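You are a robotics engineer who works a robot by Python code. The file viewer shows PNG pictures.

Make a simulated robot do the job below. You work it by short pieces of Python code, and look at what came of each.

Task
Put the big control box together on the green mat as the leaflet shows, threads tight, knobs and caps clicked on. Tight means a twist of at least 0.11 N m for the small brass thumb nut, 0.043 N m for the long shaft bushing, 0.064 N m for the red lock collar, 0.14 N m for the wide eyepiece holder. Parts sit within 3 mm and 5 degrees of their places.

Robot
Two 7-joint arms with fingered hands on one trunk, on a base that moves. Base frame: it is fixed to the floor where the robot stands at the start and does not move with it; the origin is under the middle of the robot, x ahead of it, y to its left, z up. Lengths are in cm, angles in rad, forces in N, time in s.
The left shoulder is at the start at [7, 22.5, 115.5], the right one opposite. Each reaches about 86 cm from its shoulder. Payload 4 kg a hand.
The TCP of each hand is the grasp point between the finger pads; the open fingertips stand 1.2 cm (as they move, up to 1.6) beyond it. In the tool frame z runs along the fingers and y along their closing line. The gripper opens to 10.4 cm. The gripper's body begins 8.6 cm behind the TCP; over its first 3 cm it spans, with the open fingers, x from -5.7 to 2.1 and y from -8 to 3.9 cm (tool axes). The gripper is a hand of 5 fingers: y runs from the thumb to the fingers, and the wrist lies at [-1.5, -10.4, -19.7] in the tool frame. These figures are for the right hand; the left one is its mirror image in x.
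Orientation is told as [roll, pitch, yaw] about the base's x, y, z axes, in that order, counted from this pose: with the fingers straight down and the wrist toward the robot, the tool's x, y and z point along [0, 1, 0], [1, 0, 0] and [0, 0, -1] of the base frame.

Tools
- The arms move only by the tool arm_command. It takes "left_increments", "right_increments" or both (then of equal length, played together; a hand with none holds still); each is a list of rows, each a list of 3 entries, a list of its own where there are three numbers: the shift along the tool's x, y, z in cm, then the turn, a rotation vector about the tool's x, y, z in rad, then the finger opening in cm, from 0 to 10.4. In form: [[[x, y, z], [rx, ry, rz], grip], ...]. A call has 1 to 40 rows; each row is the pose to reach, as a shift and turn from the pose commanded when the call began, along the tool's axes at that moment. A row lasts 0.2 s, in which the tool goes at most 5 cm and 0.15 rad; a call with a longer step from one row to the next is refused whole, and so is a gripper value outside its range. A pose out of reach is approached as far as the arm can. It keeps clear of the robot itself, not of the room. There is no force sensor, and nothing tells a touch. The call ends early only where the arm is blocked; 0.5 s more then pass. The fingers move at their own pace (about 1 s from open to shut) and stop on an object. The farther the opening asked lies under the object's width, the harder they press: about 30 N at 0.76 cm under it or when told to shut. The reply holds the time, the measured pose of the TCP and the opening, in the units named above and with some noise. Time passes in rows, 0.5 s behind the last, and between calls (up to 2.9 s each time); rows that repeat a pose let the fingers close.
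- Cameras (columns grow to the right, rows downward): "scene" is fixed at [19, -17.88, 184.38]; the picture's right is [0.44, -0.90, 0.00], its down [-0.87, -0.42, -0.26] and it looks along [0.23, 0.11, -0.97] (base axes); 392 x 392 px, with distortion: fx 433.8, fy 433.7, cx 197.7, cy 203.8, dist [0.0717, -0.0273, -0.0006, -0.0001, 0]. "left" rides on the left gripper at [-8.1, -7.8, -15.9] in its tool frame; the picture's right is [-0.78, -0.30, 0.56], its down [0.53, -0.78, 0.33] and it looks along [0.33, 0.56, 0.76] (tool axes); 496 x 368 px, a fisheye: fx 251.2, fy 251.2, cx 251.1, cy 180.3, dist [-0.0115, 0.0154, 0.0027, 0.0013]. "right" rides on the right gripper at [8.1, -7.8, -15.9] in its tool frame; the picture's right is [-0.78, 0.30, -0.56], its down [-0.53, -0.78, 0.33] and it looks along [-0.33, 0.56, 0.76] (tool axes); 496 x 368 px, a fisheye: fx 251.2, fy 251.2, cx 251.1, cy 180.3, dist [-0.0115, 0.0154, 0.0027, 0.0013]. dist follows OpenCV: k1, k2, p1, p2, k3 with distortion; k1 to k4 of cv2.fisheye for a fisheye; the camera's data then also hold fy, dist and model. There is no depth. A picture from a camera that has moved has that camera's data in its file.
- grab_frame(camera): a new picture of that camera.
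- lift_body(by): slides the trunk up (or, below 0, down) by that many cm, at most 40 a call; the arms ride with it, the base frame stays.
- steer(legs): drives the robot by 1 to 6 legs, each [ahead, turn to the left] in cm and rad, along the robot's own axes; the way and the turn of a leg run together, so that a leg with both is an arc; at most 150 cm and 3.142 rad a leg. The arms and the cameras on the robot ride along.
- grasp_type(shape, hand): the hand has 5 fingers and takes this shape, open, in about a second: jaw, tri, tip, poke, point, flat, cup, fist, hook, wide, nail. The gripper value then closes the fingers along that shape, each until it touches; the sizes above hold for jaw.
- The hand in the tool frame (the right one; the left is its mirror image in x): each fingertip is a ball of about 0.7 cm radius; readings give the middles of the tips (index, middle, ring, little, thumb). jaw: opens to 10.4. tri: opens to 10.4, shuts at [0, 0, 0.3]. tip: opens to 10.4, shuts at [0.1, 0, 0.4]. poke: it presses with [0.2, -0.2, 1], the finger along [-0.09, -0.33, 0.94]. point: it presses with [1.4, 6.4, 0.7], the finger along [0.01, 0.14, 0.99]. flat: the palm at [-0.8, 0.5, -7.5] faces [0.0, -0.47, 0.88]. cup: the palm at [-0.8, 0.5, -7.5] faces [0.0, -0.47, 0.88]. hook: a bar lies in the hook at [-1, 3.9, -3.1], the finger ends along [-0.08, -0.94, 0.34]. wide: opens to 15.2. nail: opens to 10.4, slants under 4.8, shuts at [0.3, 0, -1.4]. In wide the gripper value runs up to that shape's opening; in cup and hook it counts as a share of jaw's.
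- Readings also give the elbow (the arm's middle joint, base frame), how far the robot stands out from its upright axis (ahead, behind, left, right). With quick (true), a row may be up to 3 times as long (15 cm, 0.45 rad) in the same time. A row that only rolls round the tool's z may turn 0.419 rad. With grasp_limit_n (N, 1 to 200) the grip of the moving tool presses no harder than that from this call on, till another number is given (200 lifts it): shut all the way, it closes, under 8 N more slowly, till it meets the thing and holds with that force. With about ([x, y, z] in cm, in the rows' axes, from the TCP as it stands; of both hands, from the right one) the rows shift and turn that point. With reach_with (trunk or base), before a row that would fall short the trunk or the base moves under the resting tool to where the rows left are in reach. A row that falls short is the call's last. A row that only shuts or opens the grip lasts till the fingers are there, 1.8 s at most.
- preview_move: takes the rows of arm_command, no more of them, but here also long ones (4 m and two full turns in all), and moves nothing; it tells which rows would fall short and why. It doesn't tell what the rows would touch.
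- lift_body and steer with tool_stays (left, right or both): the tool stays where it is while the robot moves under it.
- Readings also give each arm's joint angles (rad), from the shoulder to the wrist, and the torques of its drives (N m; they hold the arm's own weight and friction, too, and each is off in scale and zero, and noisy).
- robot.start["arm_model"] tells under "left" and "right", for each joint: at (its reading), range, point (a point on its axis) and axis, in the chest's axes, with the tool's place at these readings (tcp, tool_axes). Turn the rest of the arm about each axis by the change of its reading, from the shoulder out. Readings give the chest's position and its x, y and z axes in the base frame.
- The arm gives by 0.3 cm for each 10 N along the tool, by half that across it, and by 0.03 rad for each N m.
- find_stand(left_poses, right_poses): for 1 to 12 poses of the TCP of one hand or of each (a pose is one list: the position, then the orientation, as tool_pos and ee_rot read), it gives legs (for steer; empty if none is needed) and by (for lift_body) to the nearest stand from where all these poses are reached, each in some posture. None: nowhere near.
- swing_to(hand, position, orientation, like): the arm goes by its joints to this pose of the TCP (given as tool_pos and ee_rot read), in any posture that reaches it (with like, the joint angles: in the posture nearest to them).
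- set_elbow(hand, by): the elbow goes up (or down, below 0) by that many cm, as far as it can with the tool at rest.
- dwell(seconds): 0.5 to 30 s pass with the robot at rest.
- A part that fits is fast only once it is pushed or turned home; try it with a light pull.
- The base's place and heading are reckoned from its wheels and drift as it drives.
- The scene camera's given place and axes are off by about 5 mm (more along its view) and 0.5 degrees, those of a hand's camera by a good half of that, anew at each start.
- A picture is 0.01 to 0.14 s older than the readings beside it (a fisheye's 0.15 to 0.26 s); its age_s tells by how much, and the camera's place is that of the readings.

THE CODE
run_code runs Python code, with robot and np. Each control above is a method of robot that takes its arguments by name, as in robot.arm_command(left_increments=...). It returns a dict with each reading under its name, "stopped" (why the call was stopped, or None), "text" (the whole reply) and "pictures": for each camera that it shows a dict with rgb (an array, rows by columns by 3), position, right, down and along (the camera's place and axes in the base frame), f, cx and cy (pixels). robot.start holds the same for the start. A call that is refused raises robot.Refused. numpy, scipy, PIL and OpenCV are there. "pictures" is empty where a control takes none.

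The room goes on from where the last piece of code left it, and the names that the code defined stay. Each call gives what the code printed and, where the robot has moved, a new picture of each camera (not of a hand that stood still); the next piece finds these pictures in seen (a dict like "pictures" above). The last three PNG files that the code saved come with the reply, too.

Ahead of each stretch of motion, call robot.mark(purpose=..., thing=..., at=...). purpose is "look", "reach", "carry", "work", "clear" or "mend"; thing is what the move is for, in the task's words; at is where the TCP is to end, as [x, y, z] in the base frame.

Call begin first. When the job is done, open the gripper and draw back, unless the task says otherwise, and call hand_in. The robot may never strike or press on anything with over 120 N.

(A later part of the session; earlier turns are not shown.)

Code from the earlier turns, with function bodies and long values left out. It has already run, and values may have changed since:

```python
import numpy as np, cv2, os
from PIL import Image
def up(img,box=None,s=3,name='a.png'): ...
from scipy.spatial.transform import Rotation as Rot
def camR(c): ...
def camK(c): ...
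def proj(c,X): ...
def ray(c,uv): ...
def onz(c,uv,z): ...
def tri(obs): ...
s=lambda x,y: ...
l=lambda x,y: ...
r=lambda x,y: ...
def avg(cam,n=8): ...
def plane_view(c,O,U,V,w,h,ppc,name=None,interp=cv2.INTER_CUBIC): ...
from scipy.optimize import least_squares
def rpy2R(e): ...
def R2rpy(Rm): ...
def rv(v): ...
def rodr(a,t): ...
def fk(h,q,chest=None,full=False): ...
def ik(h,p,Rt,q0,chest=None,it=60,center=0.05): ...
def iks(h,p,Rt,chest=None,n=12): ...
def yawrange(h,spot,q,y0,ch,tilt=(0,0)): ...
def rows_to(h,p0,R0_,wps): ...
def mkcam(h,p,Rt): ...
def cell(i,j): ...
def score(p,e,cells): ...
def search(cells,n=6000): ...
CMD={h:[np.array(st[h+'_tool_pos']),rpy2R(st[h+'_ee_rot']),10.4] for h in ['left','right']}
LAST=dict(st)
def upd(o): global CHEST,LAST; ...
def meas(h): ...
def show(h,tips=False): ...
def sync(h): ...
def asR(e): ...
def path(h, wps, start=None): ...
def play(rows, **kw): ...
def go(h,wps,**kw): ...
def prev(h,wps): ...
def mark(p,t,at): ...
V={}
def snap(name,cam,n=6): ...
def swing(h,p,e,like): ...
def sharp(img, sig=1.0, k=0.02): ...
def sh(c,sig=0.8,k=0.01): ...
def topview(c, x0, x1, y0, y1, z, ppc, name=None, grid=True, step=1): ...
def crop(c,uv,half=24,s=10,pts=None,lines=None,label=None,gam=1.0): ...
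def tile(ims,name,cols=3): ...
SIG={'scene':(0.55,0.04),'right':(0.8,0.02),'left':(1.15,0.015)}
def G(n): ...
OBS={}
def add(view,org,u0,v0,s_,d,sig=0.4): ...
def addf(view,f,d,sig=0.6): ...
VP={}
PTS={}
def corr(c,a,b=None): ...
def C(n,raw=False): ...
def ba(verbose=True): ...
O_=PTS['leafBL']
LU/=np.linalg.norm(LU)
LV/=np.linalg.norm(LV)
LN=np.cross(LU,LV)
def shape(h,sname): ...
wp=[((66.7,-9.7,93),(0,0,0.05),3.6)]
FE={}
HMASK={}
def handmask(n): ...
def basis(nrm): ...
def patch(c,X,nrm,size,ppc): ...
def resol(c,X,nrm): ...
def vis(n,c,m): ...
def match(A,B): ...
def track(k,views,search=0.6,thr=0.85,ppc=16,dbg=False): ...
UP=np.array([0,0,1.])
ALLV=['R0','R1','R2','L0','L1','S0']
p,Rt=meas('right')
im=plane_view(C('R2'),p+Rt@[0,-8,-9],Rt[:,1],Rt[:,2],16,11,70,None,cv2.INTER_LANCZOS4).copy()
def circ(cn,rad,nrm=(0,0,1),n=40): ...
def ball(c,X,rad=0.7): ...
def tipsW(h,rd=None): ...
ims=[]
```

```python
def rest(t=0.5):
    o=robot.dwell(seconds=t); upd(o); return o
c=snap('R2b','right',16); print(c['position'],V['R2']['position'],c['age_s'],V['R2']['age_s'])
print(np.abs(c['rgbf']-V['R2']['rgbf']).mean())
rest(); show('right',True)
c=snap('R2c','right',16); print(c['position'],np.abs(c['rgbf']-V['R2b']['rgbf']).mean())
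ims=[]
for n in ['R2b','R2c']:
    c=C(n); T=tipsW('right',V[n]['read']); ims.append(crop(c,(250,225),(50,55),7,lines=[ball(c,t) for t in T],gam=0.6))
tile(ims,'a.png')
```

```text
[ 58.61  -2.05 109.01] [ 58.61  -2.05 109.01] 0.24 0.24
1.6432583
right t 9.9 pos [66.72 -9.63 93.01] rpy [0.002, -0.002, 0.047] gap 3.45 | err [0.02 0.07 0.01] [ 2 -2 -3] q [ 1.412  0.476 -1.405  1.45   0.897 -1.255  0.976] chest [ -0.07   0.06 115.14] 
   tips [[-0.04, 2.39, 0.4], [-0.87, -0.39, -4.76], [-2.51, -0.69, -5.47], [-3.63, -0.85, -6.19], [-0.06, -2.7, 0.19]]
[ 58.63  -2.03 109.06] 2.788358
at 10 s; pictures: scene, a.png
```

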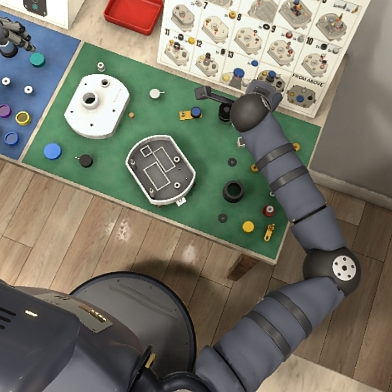

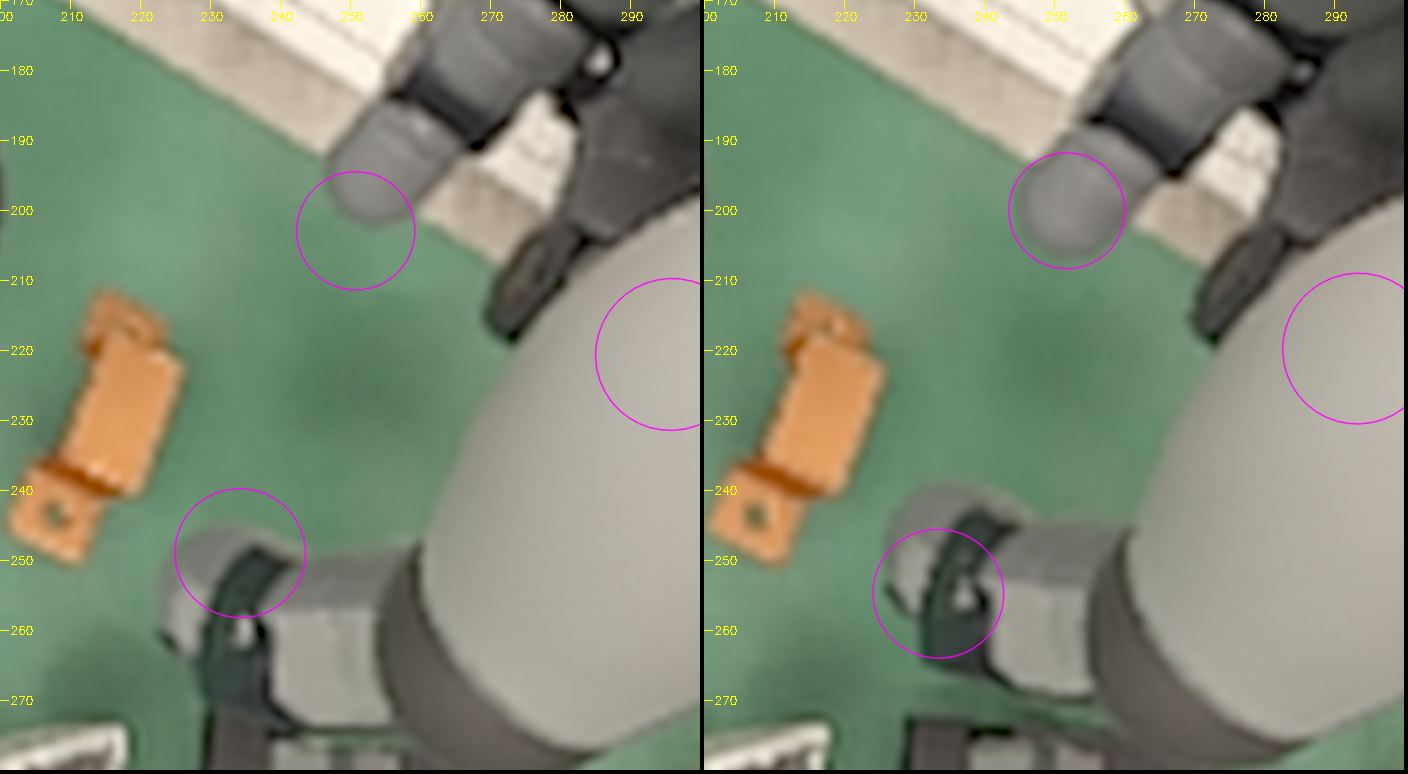

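```python
def T2(x,y,z,yaw):
    Rm=rv([0,0,yaw]); t=np.array([x,y,z]); return lambda Q: np.asarray(Q,float)@Rm.T+t
def boxl(x0,x1,y0,y1,z0,z1):
    r_=lambda z:np.array([[x0,y0,z],[x1,y0,z],[x1,y1,z],[x0,y1,z],[x0,y0,z]])
    return [r_(z0),r_(z1)]+[np.array([[x,y,z0],[x,y,z1]]) for x in (x0,x1) for y in (y0,y1)]
ZM=86.17
def prism(w,d,hl,hh): # slope faces local +x
    t=np.array([[-d/2,-w/2,hh],[d/2,-w/2,hl],[d/2,w/2,hl],[-d/2,w/2,hh]]); b=t*[1,1,0]
    return [np.vstack([t,t[:1]]),np.vstack([b,b[:1]])]+[np.array([t[i],b[i]]) for i in range(4)],t,b
def px(org,u0,v0,s_): return lambda x,y:np.array([u0+(x-org[0])/s_,v0+(y-org[1])/s_])
f=px((524,0),179,259,10)
def res(x):
    _,t,b=prism(x[3],x[4],x[5],x[6]); T=T2(x[0],x[1],ZM,x[2]); c=C('R2',True)
    return np.concatenate([proj(c,T(q))-f(*uv) for q,uv in [(t[0],(738,200)),(t[3],(912,147)),(t[2],(893,320)),(t[1],(738,366)),(b[0],(628,193)),(b[1],(673,350))]]+[[(x[3]-x[4])*10]])
xp=least_squares(res,[62,-10,3.6,1.7,1.7,1.5,3]); print(xp.x,xp.fun); xp=xp.x
T=T2(xp[0],xp[1],ZM,xp[2]); ln=[T(q) for q in prism(*xp[3:])[0]]; print(ln[0])
tile([crop(C(n),proj(C(n),T([0,0,1.2])),hf,240/hf,lines=ln,label=n) for n,hf in [('R2',24),('R0',14),('S1',14),('L0',14),('L1',16)]],'a.png')
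```

```text
[ 61.823 -10.789   3.86    1.635   1.62    1.619   2.858] [ 0.406 -0.407 -0.349  0.21   0.171 -0.302 -0.161  0.011  0.007  0.054 -0.094  0.478  0.152]
[[ 61.895  -9.641  89.028]
 [ 60.676 -10.707  87.789]
 [ 61.751 -11.938  87.789]
 [ 62.971 -10.872  89.028]
 [ 61.895  -9.641  89.028]]
at 10 s; pictures: a.png
```

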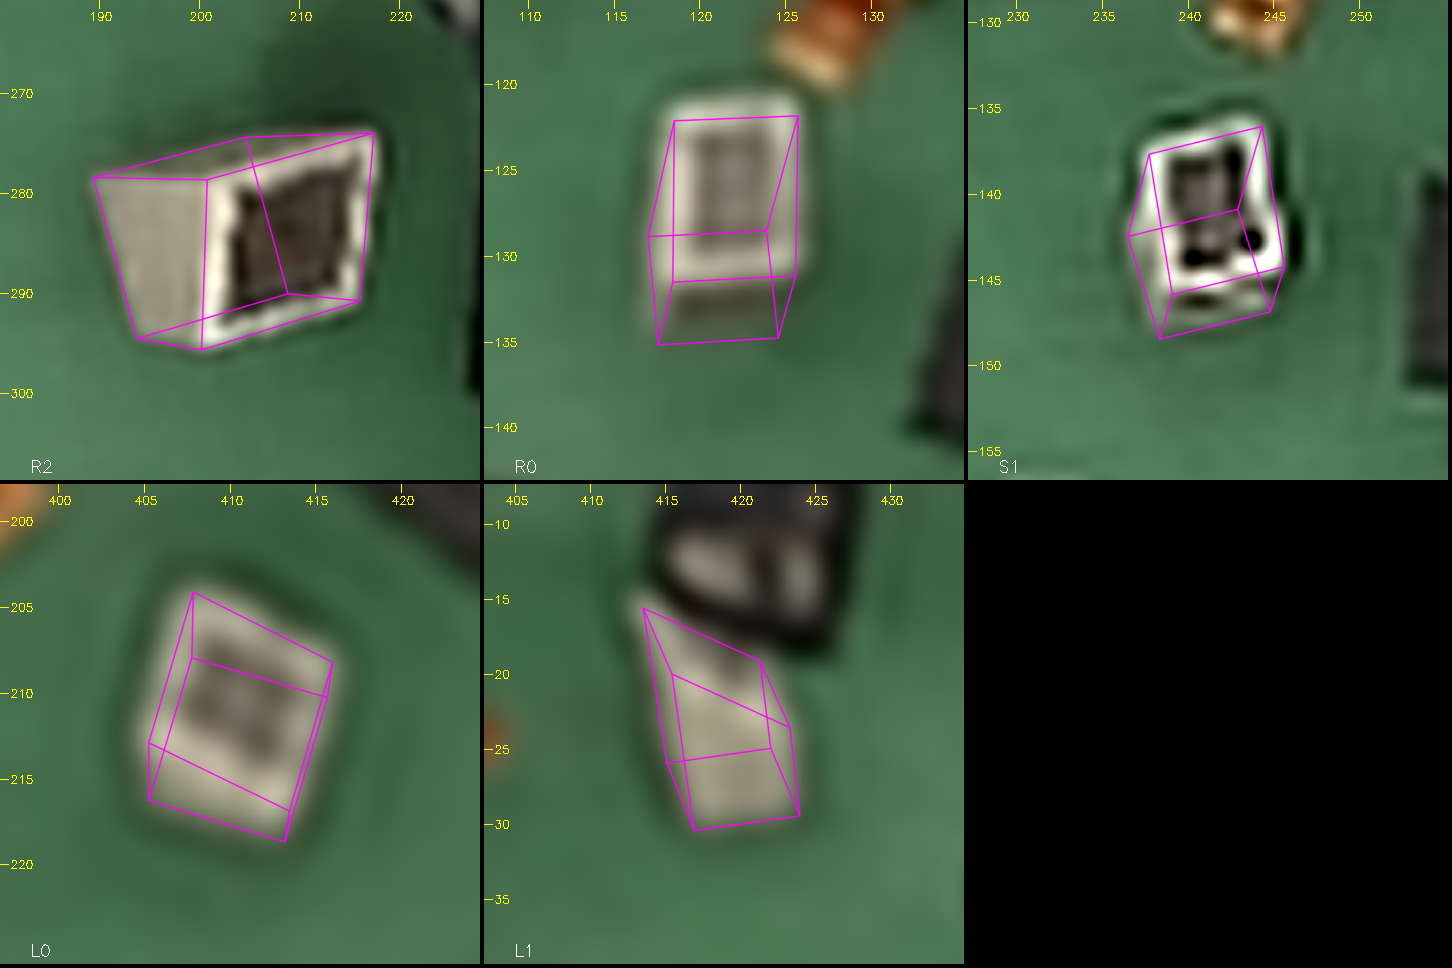

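```python
mark('reach','orange bridge',(67.4,-9.76,87.4))
go('right',[((67.42,-9.76,89.5),(0,0,0.07),3.2,2),((67.42,-9.76,87.42),None,3.2,0.8)])
rest(); show('right',True)
snap('R3','right',16)
def clipm():
    return boxl(-1.05,1.05,-.61,.61,0.2,1.16)+boxl(-2,2,-.61,.61,0,.2)[:2]+[circ((x,0,.2),.2) for x in (-1.47,1.47)]
T=T2(67.38,-9.72,ZM,.0715); c=C('R3')
tile([crop(c,(243,228),(50,50),9,gam=.7),crop(c,(243,228),(50,50),9,lines=[T(q) for q in clipm()]+[(ball(c,t),1) for t in tipsW('right')[[0,4]]],gam=.7)],'a.png')
print(LAST['right_joint torques'])
```

```text
right t 11.3 pos [67.43 -9.69 87.42] rpy [0.0, 0.0, 0.07] gap 3.14 | err [0.01 0.07 0.  ] [0 0 0] q [ 1.332  0.459 -1.447  1.382  0.841 -1.138  0.967] chest [  0.11   0.   115.24] 
right t 11.8 pos [67.42 -9.71 87.42] rpy [0.0, 0.0, 0.07] gap 3.15 | err [0.   0.05 0.  ] [0 0 0] q [ 1.332  0.459 -1.447  1.384  0.841 -1.136  0.967] chest [  0.11   0.   115.24] 
   tips [[0.03, 2.25, 0.44], [-0.87, -0.39, -4.76], [-2.51, -0.69, -5.47], [-3.62, -0.83, -6.13], [-0.08, -2.36, 0.37]]
[19.33, 1.12, 7.43, 1.95, -0.57, 0.41, -0.01]
at 12 s; pictures: scene, right, a.png
```

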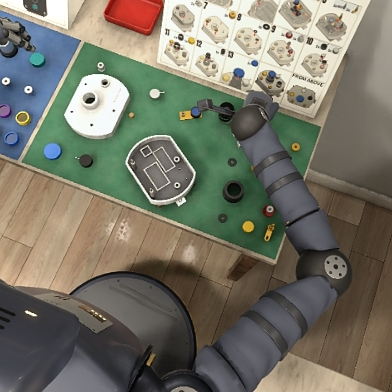

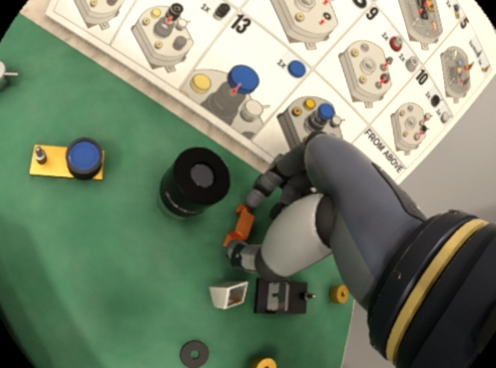

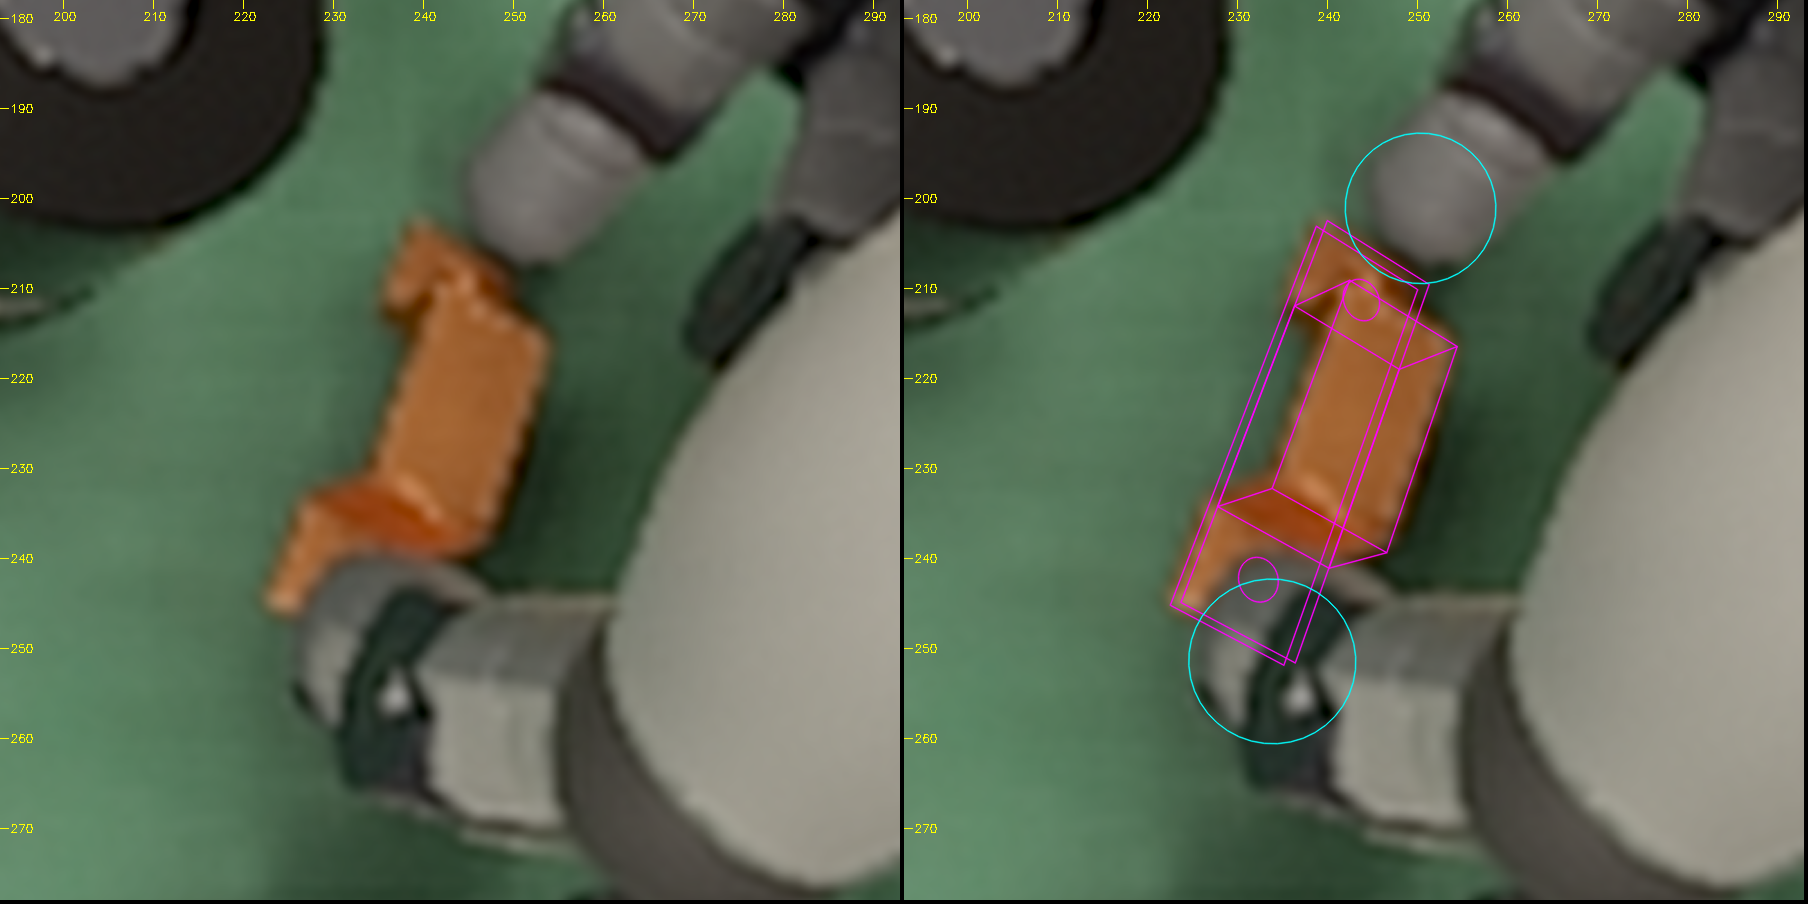

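```python
def grip(h,g,n=None):
    kw={} if n is None else dict(grasp_limit_n=n)
    o=play({h:[(CMD[h][0],CMD[h][1],g)]},**kw); show(h,True); return o
grip('right',0,6); rest(); show('right',True)
snap('R4','right',16); c=C('R4')
tile([crop(c,(243,228),(50,50),9,gam=.7),crop(c,(243,228),(50,50),9,lines=[T(q) for q in clipm()]+[(ball(c,t),1) for t in tipsW('right')[[0,4]]],gam=.7)],'a.png')
```

```text
right t 12.7 pos [67.45 -9.74 87.47] rpy [0.0, -0.002, 0.07] gap 2.05 | err [0.03 0.02 0.05] [ 0 -2  0] q [ 1.333  0.459 -1.447  1.382  0.841 -1.138  0.967] chest [  0.11   0.   115.24] 
   tips [[-0.05, 1.57, 0.44], [-0.87, -0.39, -4.76], [-2.51, -0.69, -5.47], [-3.62, -0.83, -6.13], [0.06, -1.94, 0.34]]
right t 13.2 pos [67.41 -9.74 87.44] rpy [0.0, 0.0, 0.07] gap 1.9 | err [-0.01  0.02  0.02] [0 0 0] q [ 1.333  0.459 -1.447  1.384  0.841 -1.138  0.967] chest [  0.1   -0.01 115.24] 
   tips [[0.14, 1.42, 0.27], [-0.86, -0.3, -5.23], [-2.45, -0.7, -6.0], [-3.57, -0.8, -6.62], [0.02, -1.64, 0.28]]
at 13 s; pictures: scene, right, a.png
```

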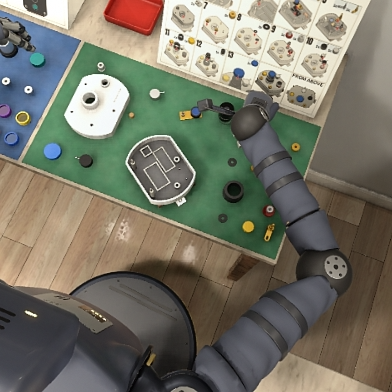

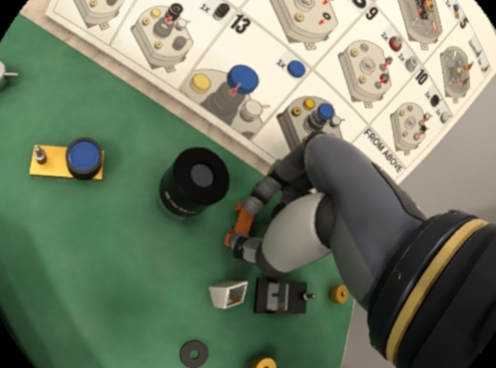

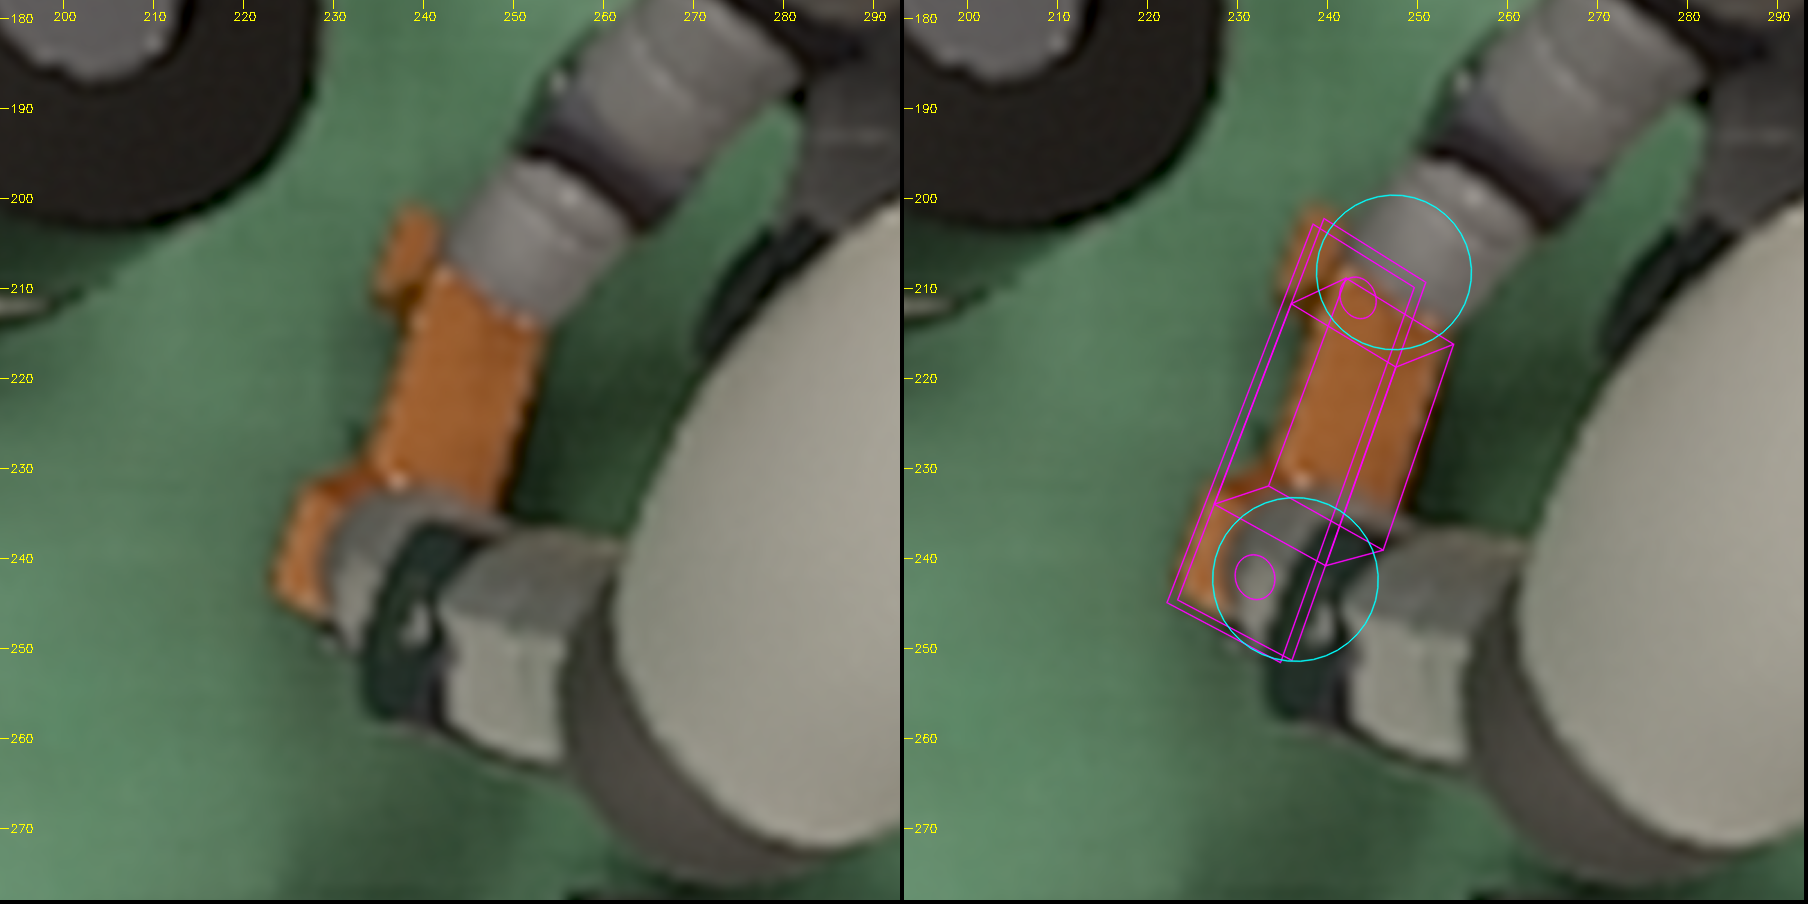

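```python
c=mkcam('right',(57,-5,95),rpy2R([0,0,.75])); print(c['position'],proj(c,np.array([PTS[k] for k in ['rmp','rpp','rmm','rpm']])))
mark('carry','orange bridge',(48.2,-1.85,89.6))
wp=[((67.4,-9.76,90),None,None,1.0),((65,-9,95),(0,0,.2),None,2.5),((57,-5,95),(0,0,.75),None)]
if prev('right',wp): go('right',wp); rest()
snap('R5','right',16)
up(np.clip(C('R5')['rgbf'],0,255).astype(np.uint8),(0,60,330,368),4.5,'r.png')
```

```text
[ 45.772  -4.39  110.9  ] [[162.918 145.278]
 [138.259 259.315]
 [ 48.439 106.29 ]
 [  0.674 219.486]]
preview right every row is in reach
right t 15.9 pos [56.88 -4.91 95.01] rpy [0.001, 0.002, 0.749] gap 1.89 | err [-0.12  0.09  0.01] [-1  2 -1] q [ 1.388  0.609 -1.353  1.738  1.208 -1.101  0.393] chest [ -0.04   0.06 115.6 ]
at 16 s; pictures: scene, right, r.png
```

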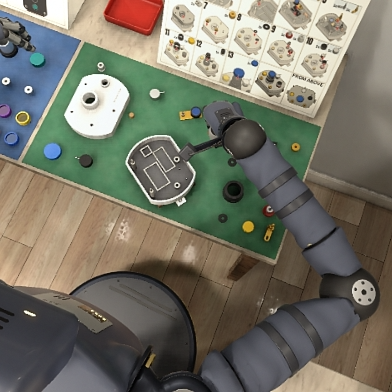

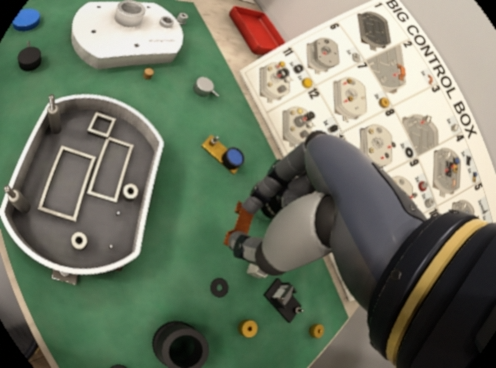

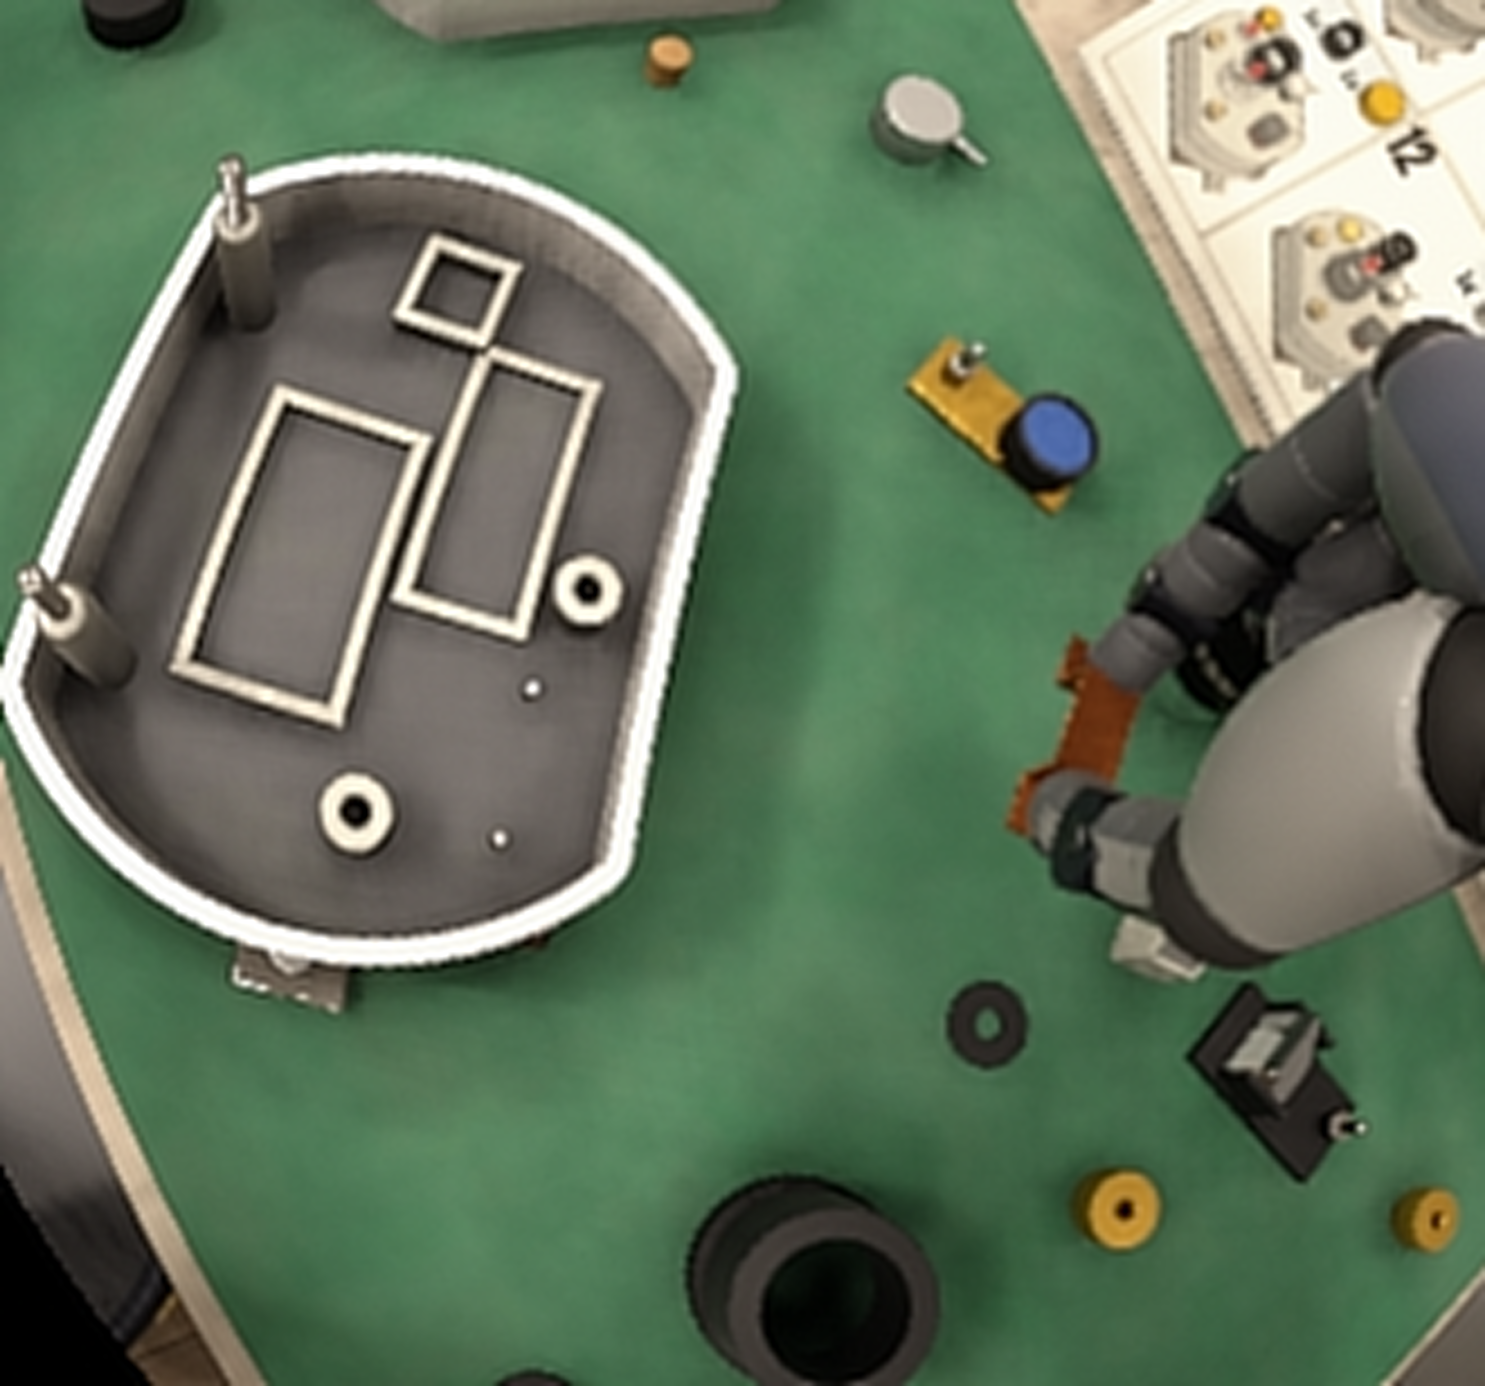

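```python
go('right',[((48.2,-1.85,92.5),(0,0,1.05),None,2.5)]); rest()
snap('R6','right',16)
f45=lambda x,y:((x+.5)/4.5-.5,(y+.5)/4.5-.5+60)
def newf(k,view,uv,z,size,nrm=UP):
    OBS[k]={view:tuple(uv)+(0.25,)}; PTS[k]=onz(C(view,True),np.array(uv),z); FE[k]=(nrm,size,view)
for k,xy,sz in [('sW',(587,591),1.9),('sB',(356,813),1.9),('ymp',(597,386),1.3),('ypp',(522,634),1.0),('ypm',(399,597),1.0),('bmp',(425,439),1.0),('bmm',(281,392),1.3),('bpm',(178,666),1.3),('bpp',(337,720),1.3),('qmp',(516,266),1.0),('qmm',(438,241),1.0),('qpm',(400,313),1.0),('w1',(987,1024),2.8),('n2',(1124,1210),2.0),('wk',(923,110),2.8)]:
    old=OBS[k]; newf(k,'R5',f45(*xy),PTS[k][2],sz)
    for v,o in old.items(): OBS[k][v]=tuple(o[:2])+(0.6,)
addf('R5',f45,dict(p1=(532,688),p2=(499,838),rmp=(727,372),rpp=(620,868),rpm=(12,690)),0.4)
for n in ['R2']:
    for k in OBS:
        if n in OBS[k]: pass
ALLV=['R0','R1','R2c','R3','R5','R6','L0','L1','S0']
for it in range(2):
    for k in FE: track(k,ALLV,search=0.5)
    ba(it==1)
for k in ['w1','n2','sW','sB','p1','p2','rpp','bpp','qmp','mc']: print(k,PTS[k],list(OBS[k]))
for v in VP: print(v,VP[v][:3],VP[v][3:]*1000)
c=C('R6'); tile([crop(c,(210,225),(85,65),9,pts=[PTS[k] for k in ['sW','sB','p1','p2','rpp','bpp','ypp']],gam=.7)],'a.png')
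```

```text
right t 17.6 pos [48.38 -1.86 92.52] rpy [0.0, 0.0, 1.047] gap 1.89 | err [ 0.18 -0.01  0.02] [ 0  0 -3] q [ 1.325  0.648 -1.391  1.962  1.23  -1.047  0.279] chest [  0.03   0.   115.81] 
scene [ 0.422  0.038 -0.258] [  1.847  13.596 -10.397] +- [0.252 0.268 0.178] [2.667 2.41  1.779]
right [ 0.077  0.3   -0.405] [ 1.327 -3.161  3.85 ] +- [0.076 0.078 0.108] [1.692 1.469 1.708]
left [-0.376  0.013 -0.145] [ 1.44   0.881 -1.047] +- [0.117 0.103 0.116] [1.997 2.192 2.083]
rms {'L0': 0.29, 'L1': 0.35, 'R0': 0.21, 'R1': 0.13, 'R2': 0.13, 'R2c': 0.04, 'R3': 0.03, 'R5': 0.14, 'R6': 0.06, 'S0': 0.12, 'S1': 0.24} n 62
w1 [ 56.709 -10.698  86.294] ['R5', 'S1', 'L0', 'R0', 'L1', 'R2', 'R2c', 'R6', 'S0']
n2 [ 57.387 -16.188  87.655] ['R5', 'S1', 'L0', 'R0', 'L1', 'R2', 'R2c', 'R6', 'S0']
sW [50.427  0.969 89.419] ['R5', 'R0', 'S1', 'L1', 'L0', 'R2', 'S0']
sB [44.815 -1.999 89.422] ['R5', 'R0', 'S1', 'L1', 'L0', 'R6', 'S0']
p1 [48.862 -0.515 88.864] ['R0', 'S1', 'L1', 'L0', 'R5']
p2 [47.363 -3.088 88.863] ['R0', 'S1', 'L1', 'L0', 'R5']
rpp [49.201 -4.396 90.179] ['R0', 'S1', 'L1', 'L0', 'R5']
bpp [44.902 -0.106 88.629] ['R5', 'R0', 'S1', 'L1', 'L0', 'R6', 'S0']
qmp [50.676  8.813 88.881] ['R5', 'R0', 'S1', 'L1', 'L0', 'R6', 'S0']
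mc [ 74.646 -26.265  86.508] ['S0', 'L0', 'R0', 'R1']
L0 [-0.006  0.005 -0.022] [ 0.539 -0.385 -0.023]
L1 [-0.005 -0.004  0.018] [-0.309  0.526 -0.145]
R0 [ 0.007 -0.002 -0.007] [ 0.345 -0.417 -0.956]
R1 [-0.014 -0.024 -0.066] [ 0.916 -0.234  0.061]
R2 [-0.008  0.007  0.029] [-0.155 -0.729  0.689]
R2c [0.014 0.013 0.059] [-0.912 -1.058  0.197]
R3 [-0.003 -0.001 -0.017] [0.305 0.119 0.32 ]
R5 [-0.024  0.024  0.031] [0.005 0.073 0.884]
R6 [ 0.03  -0.009 -0.04 ] [-0.292  1.74  -0.58 ]
at 18 s; pictures: scene, right, a.png
```

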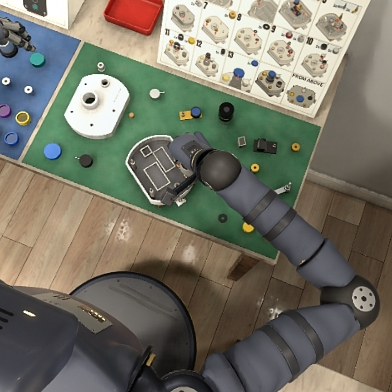

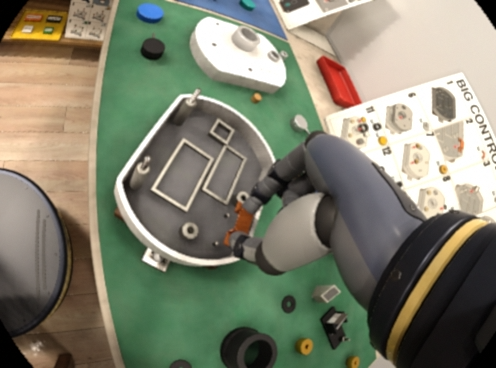

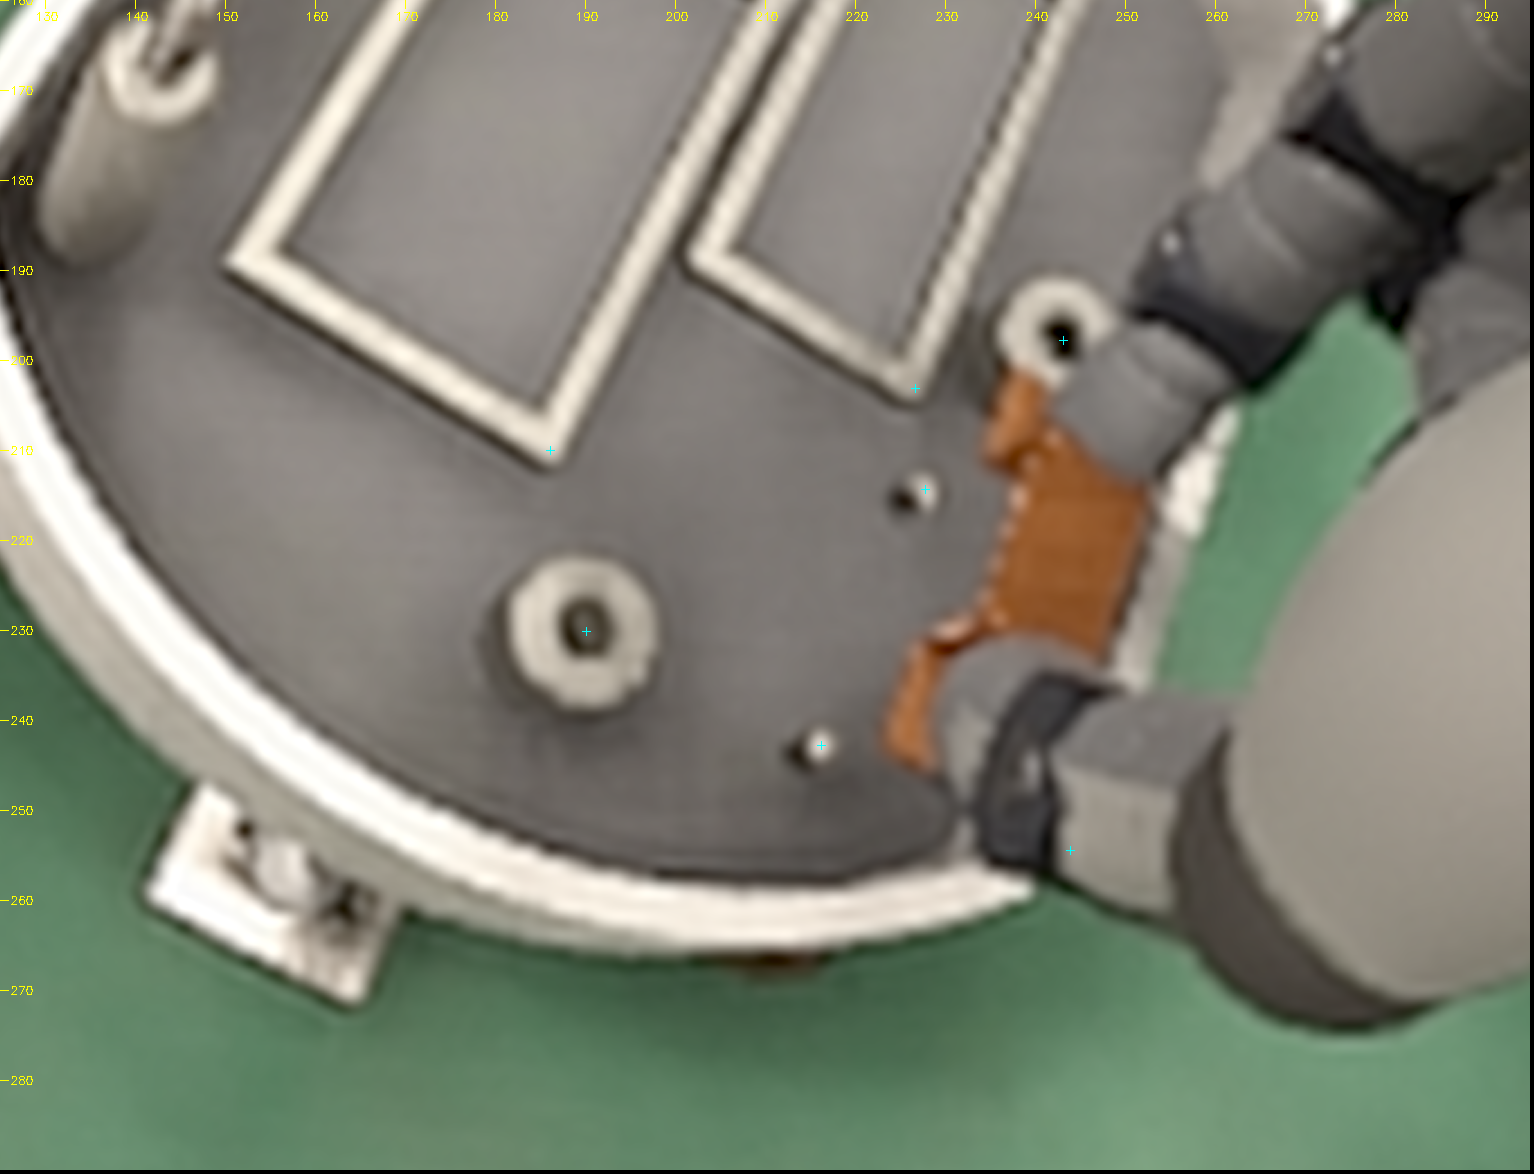

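```python
def samp(lines,step=0.12,trim=0.1):
    out=[]
    for i,ln in enumerate(lines):
        ln=np.array(ln); L=np.r_[0,np.cumsum(np.linalg.norm(np.diff(ln,axis=0),axis=1))]
        tr=trim if len(ln)==2 else 0.01
        n=max(2,int((L[-1]-2*tr)/step)); out.append(np.interp(np.linspace(tr,L[-1]-tr,n),L,np.arange(len(ln))))
    return out
def at(lines,idx):
    Ps=[];Ts=[]
    for ln,t in zip(lines,idx):
        ln=np.array(ln); i=np.minimum(t.astype(int),len(ln)-2); d=ln[i+1]-ln[i]; Ps.append(ln[i]+d*(t-i)[:,None]); Ts.append(d/np.linalg.norm(d,axis=1,keepdims=True))
    return np.vstack(Ps),np.vstack(Ts)
def findedges(c,X,Tn,rng_=2.0,excl=None,mn=4):
    uv=proj(c,X); t=proj(c,X+Tn*.02)-uv; t/=np.linalg.norm(t,axis=1,keepdims=True)+1e-9; n=np.c_[-t[:,1],t[:,0]]
    s_=np.arange(-rng_-.5,rng_+.51,.125); pr=0
    for k in (-.6,0,.6):
        m=(uv[:,None]+s_[None,:,None]*n[:,None]+k*t[:,None]).astype(np.float32); pr=pr+cv2.remap(c['rgbf'],m[...,0],m[...,1],cv2.INTER_CUBIC)/3
    g=np.linalg.norm(pr[:,8:]-pr[:,:-8],axis=2); ss=s_[4:-4]
    j=(g*np.exp(-.5*(ss/(1.3*rng_))**2)).argmax(1)
    for _ in range(8):
        jj=np.clip(j,1,len(ss)-2); I=np.arange(len(j)); j=np.clip(jj+(g[I,jj+1]>g[I,jj])*1-(g[I,jj-1]>g[I,jj])*1,0,len(ss)-1)
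    gm=g[np.arange(len(j)),j]; ok=(j>0)&(j<len(ss)-1)&(gm>mn)
    h,w=c['rgbf'].shape[:2]; ok&=(uv[:,0]>2)&(uv[:,1]>2)&(uv[:,0]<w-3)&(uv[:,1]<h-3)
    for poly in excl or []:
        ok&=np.array([cv2.pointPolygonTest(np.array(poly,np.float32),(float(a),float(b)),False)<0 for a,b in uv])
    return uv+ss[j][:,None]*n,n,ok,gm
def efit(views,model,x0,sig,excl=None,rngs=(2.5,1.5,1.2),step=0.1,verbose=True,raw=False):
    # views: {name: camera}; model(x,name,cam)->visible polylines; sig: prior sigmas (0 = fixed)
    x0=np.array(x0,float); sig=np.array(sig,float); fr=sig>0; x=x0.copy(); excl=excl or {}
    for rg in rngs:
        D={}
        for n,c in views.items():
            L=model(x,n,c); idx=samp(L,step); X,Tn=at(L,idx); D[n]=(idx,)+findedges(c,X,Tn,rg,excl.get(n))
        def res(z):
            xx=x0.copy(); xx[fr]=z; o=[]
            for n,c in views.items():
                idx,e,nn,ok,gm=D[n]; X,_=at(model(xx,n,c),idx); r_=((proj(c,X)-e)*nn).sum(1)[ok]/.35
                o.append(np.sign(r_)*np.sqrt(np.log1p(r_*r_))*np.minimum(1,gm[ok]/20)**.5*.8)
            return np.concatenate(o+[(z-x0[fr])/sig[fr]])
        s_=least_squares(res,x[fr],diff_step=None,x_scale=sig[fr],max_nfev=25); x[fr]=s_.x
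    sd=np.zeros(len(x)); sd[fr]=np.sqrt(np.diag(np.linalg.inv(s_.jac.T@s_.jac)))
    efit.pts={n:D[n][1][D[n][3]] for n in D}
    if verbose: print('fit',x,'\n  sd',sd,'rms',round(float(np.sqrt(np.mean(s_.fun**2))),2),'n',len(s_.fun))
    return x
def showfit(views,model,x,name='a.png',size=480,half=None,cols=3,gam=.75,extra=None):
    ims=[]
    for n,c in views.items():
        L=model(x,n,c); uv=proj(c,np.vstack(L)); cn=(uv.min(0)+uv.max(0))/2; hf=half or max(10,(uv.max(0)-uv.min(0)).max()/2+6); s_=size/2/hf
        im=crop(c,cn,hf,s_,lines=L+(extra or []),label=n,gam=gam)
        for q in getattr(efit,'pts',{}).get(n,[]): cv2.circle(im,tuple(int(round(a)) for a in (q-cn+hf)*s_),1,(0,255,255),-1)
        ims.append(im)
    tile(ims,name,cols)
def T6(x):
    Rm=rv([0,0,x[3]])@rv([x[4],x[5],0]); t=np.array(x[:3]); return lambda Q: np.asarray(Q,float)@Rm.T+t
def clipvis(x,n,c):
    T=T6(x); L,w,h,b,t=x[6:11]  # half length, half width, height, half bridge, foot
    E=[[(-b,w,h),(b,w,h)],[(-b,-w,h),(b,-w,h)],[(b,w,h),(b,-w,h)],[(b,w,0),(L,w,0)],[(-b,w,0),(-L,w,0)],[(-L,w,0),(-L,-w,0)],[(L,w,t),(L,-w,t)]]
    if n in('R1','R2c'): E+=[[(-b,-w,t),(-L,-w,t)]]
    return [T(e) for e in E]
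thumb4=[[229,232],[250,230],[262,270],[228,262]]; idx4=[[241,206],[250,190],[265,205],[254,214],[248,208]]
vs={n:C(n) for n in ['R1','R2c','R3']}
xc=efit(vs,clipvis,[67.35,-9.68,86.2,.07,0,0,2,.61,1.16,1.05,.2],[.3,.3,.3,.05,0,0,.1,.1,.2,.1,.05],{'R3':[[[226,240],[250,236],[262,270],[226,262]],[[245,200],[265,190],[258,208],[249,209]]]})
showfit(vs,clipvis,xc)
vs={n:C(n) for n in ['R4']}
x4=efit(vs,clipvis,xc,[.3,.3,0,.05,0,0,0,0,0,0,0],{'R4':[thumb4,idx4]})
showfit(vs,clipvis,x4,'b.png',700)
```

```text
fit [67.295 -9.663 86.287  0.081  0.     0.     1.959  0.615  1.096  1.075  0.181] 
  sd [0.015 0.006 0.029 0.004 0.    0.    0.012 0.004 0.029 0.019 0.045] rms 0.47 n 248
fit [67.387 -9.634 86.287  0.106  0.     0.     1.959  0.615  1.096  1.075  0.181] 
  sd [0.012 0.007 0.    0.007 0.    0.    0.    0.    0.    0.    0.   ] rms 0.47 n 64
at 18 s; pictures: a.png, b.png
```

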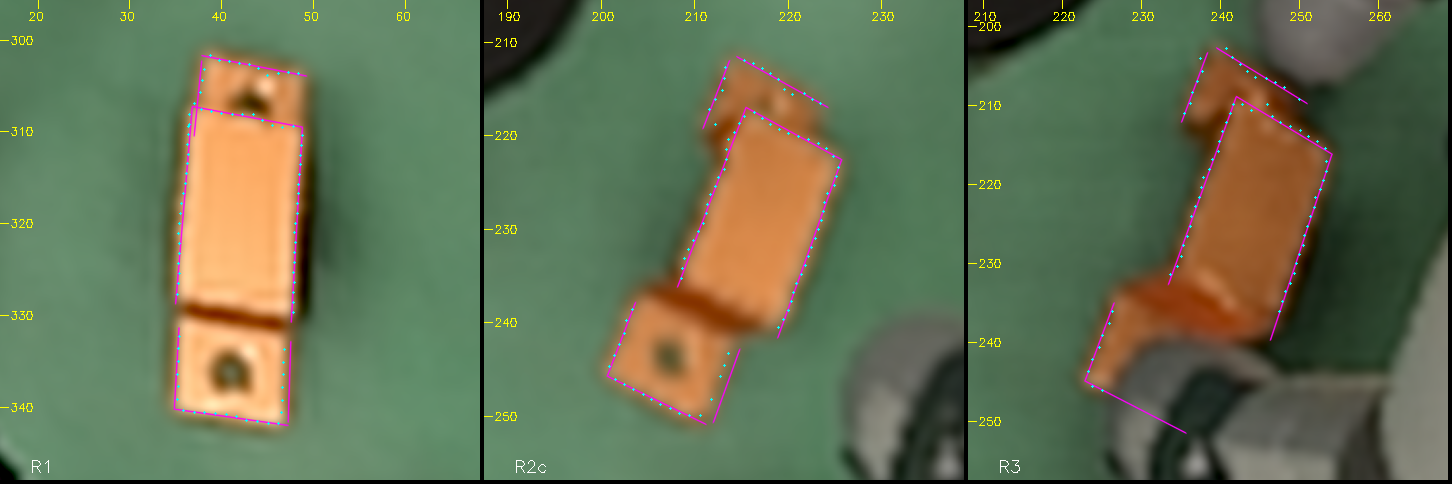

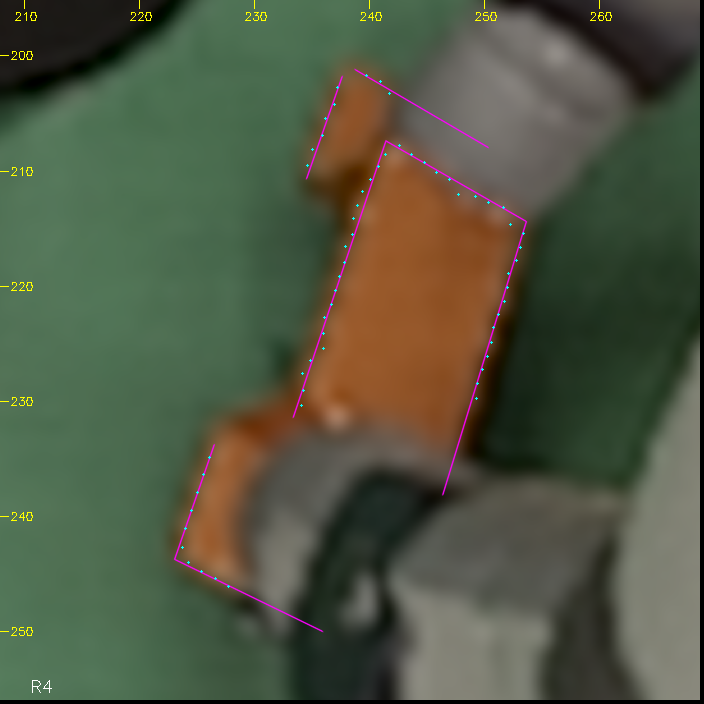

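```python
def x2M(x):
    M=np.eye(4); M[:3,:3]=rv([0,0,x[3]])@rv([x[4],x[5],0]); M[:3,3]=x[:3]; return M
def M2x(M,x):
    x=np.array(x,float); x[:3]=M[:3,3]
    z=M[:3,:3].T@UP; ax=np.cross(z,UP); n=np.linalg.norm(ax); t=ax/n*np.arcsin(n) if n>1e-9 else ax
    Rz=M[:3,:3]@rv(t).T; y=np.arctan2(Rz[1,0],Rz[0,0]); x[3]=y; x[4:6]=t[:2]; return x
def camM(c):
    M=np.eye(4); M[:3,:3]=Rot.from_matrix(camR(c)).as_matrix(); M[:3,3]=c['position']; return M
def carry(x,n0,n1): return M2x(camM(C(n1,True))@np.linalg.inv(camM(C(n0,True)))@x2M(x),x)
g6=px((0,0),125,160,9)
OBS['p1']['R6']=tuple(g6(921,493))+(.3,); OBS['p2']['R6']=tuple(g6(820,745))+(.3,); OBS['p1b']={'R6':tuple(g6(902,500))+(.3,)}
ba(False); print(PTS['p1'],PTS['p2'],np.linalg.norm(PTS['p1']-PTS['p2']))
for n in ['R5','R6']:
    x6=carry(x4,'R4',n); print(n,x6[:6]); vs={n:C(n)}
    x6=efit(vs,clipvis,x6,[.2,.2,0.02,.05,.05,.02,0,0,0,0,0],{n:[thumb4,idx4]})
showfit(vs,clipvis,x6,'b.png',700)
d=PTS['p1']-PTS['p2']; print('target',(PTS['p1']+PTS['p2'])/2,np.arctan2(d[1],d[0]))
for a,b in [('bmp','bpp'),('bmm','bpm'),('ymp','ypp')]:
    d=PTS[a]-PTS[b]; print(np.arctan2(d[1],d[0]))
c=C('R6'); print([ (z,proj(c,np.r_[PTS['p2'][:2],z])) for z in (88.2,88.3,88.4)],g6(799,753))
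```

```text
[48.856 -0.529 88.827] [47.367 -3.086 88.828] 2.958088691524386
R5 [56.932 -5.05  93.841  0.79  -0.003  0.001]
fit [56.909 -5.023 93.837  0.785  0.013  0.004  1.959  0.615  1.096  1.075  0.181] 
  sd [0.022 0.016 0.02  0.011 0.017 0.014 0.    0.    0.    0.    0.   ] rms 0.67 n 66
R6 [48.191 -1.998 91.27   1.082 -0.002  0.   ]
fit [48.178 -1.955 91.267  1.081  0.031  0.009  1.959  0.615  1.096  1.075  0.181] 
  sd [0.02  0.016 0.02  0.01  0.015 0.015 0.    0.    0.    0.    0.   ] rms 0.58 n 50
target [48.111 -1.808 88.828] 1.0434924659768063
1.0462037385599885
1.0361045601401562
1.0315393196750664
[(88.2, array([213.056, 243.664])), (88.3, array([213.532, 243.53 ])), (88.4, array([214.012, 243.395]))] [213.778 243.667]
at 18 s; pictures: b.png
```

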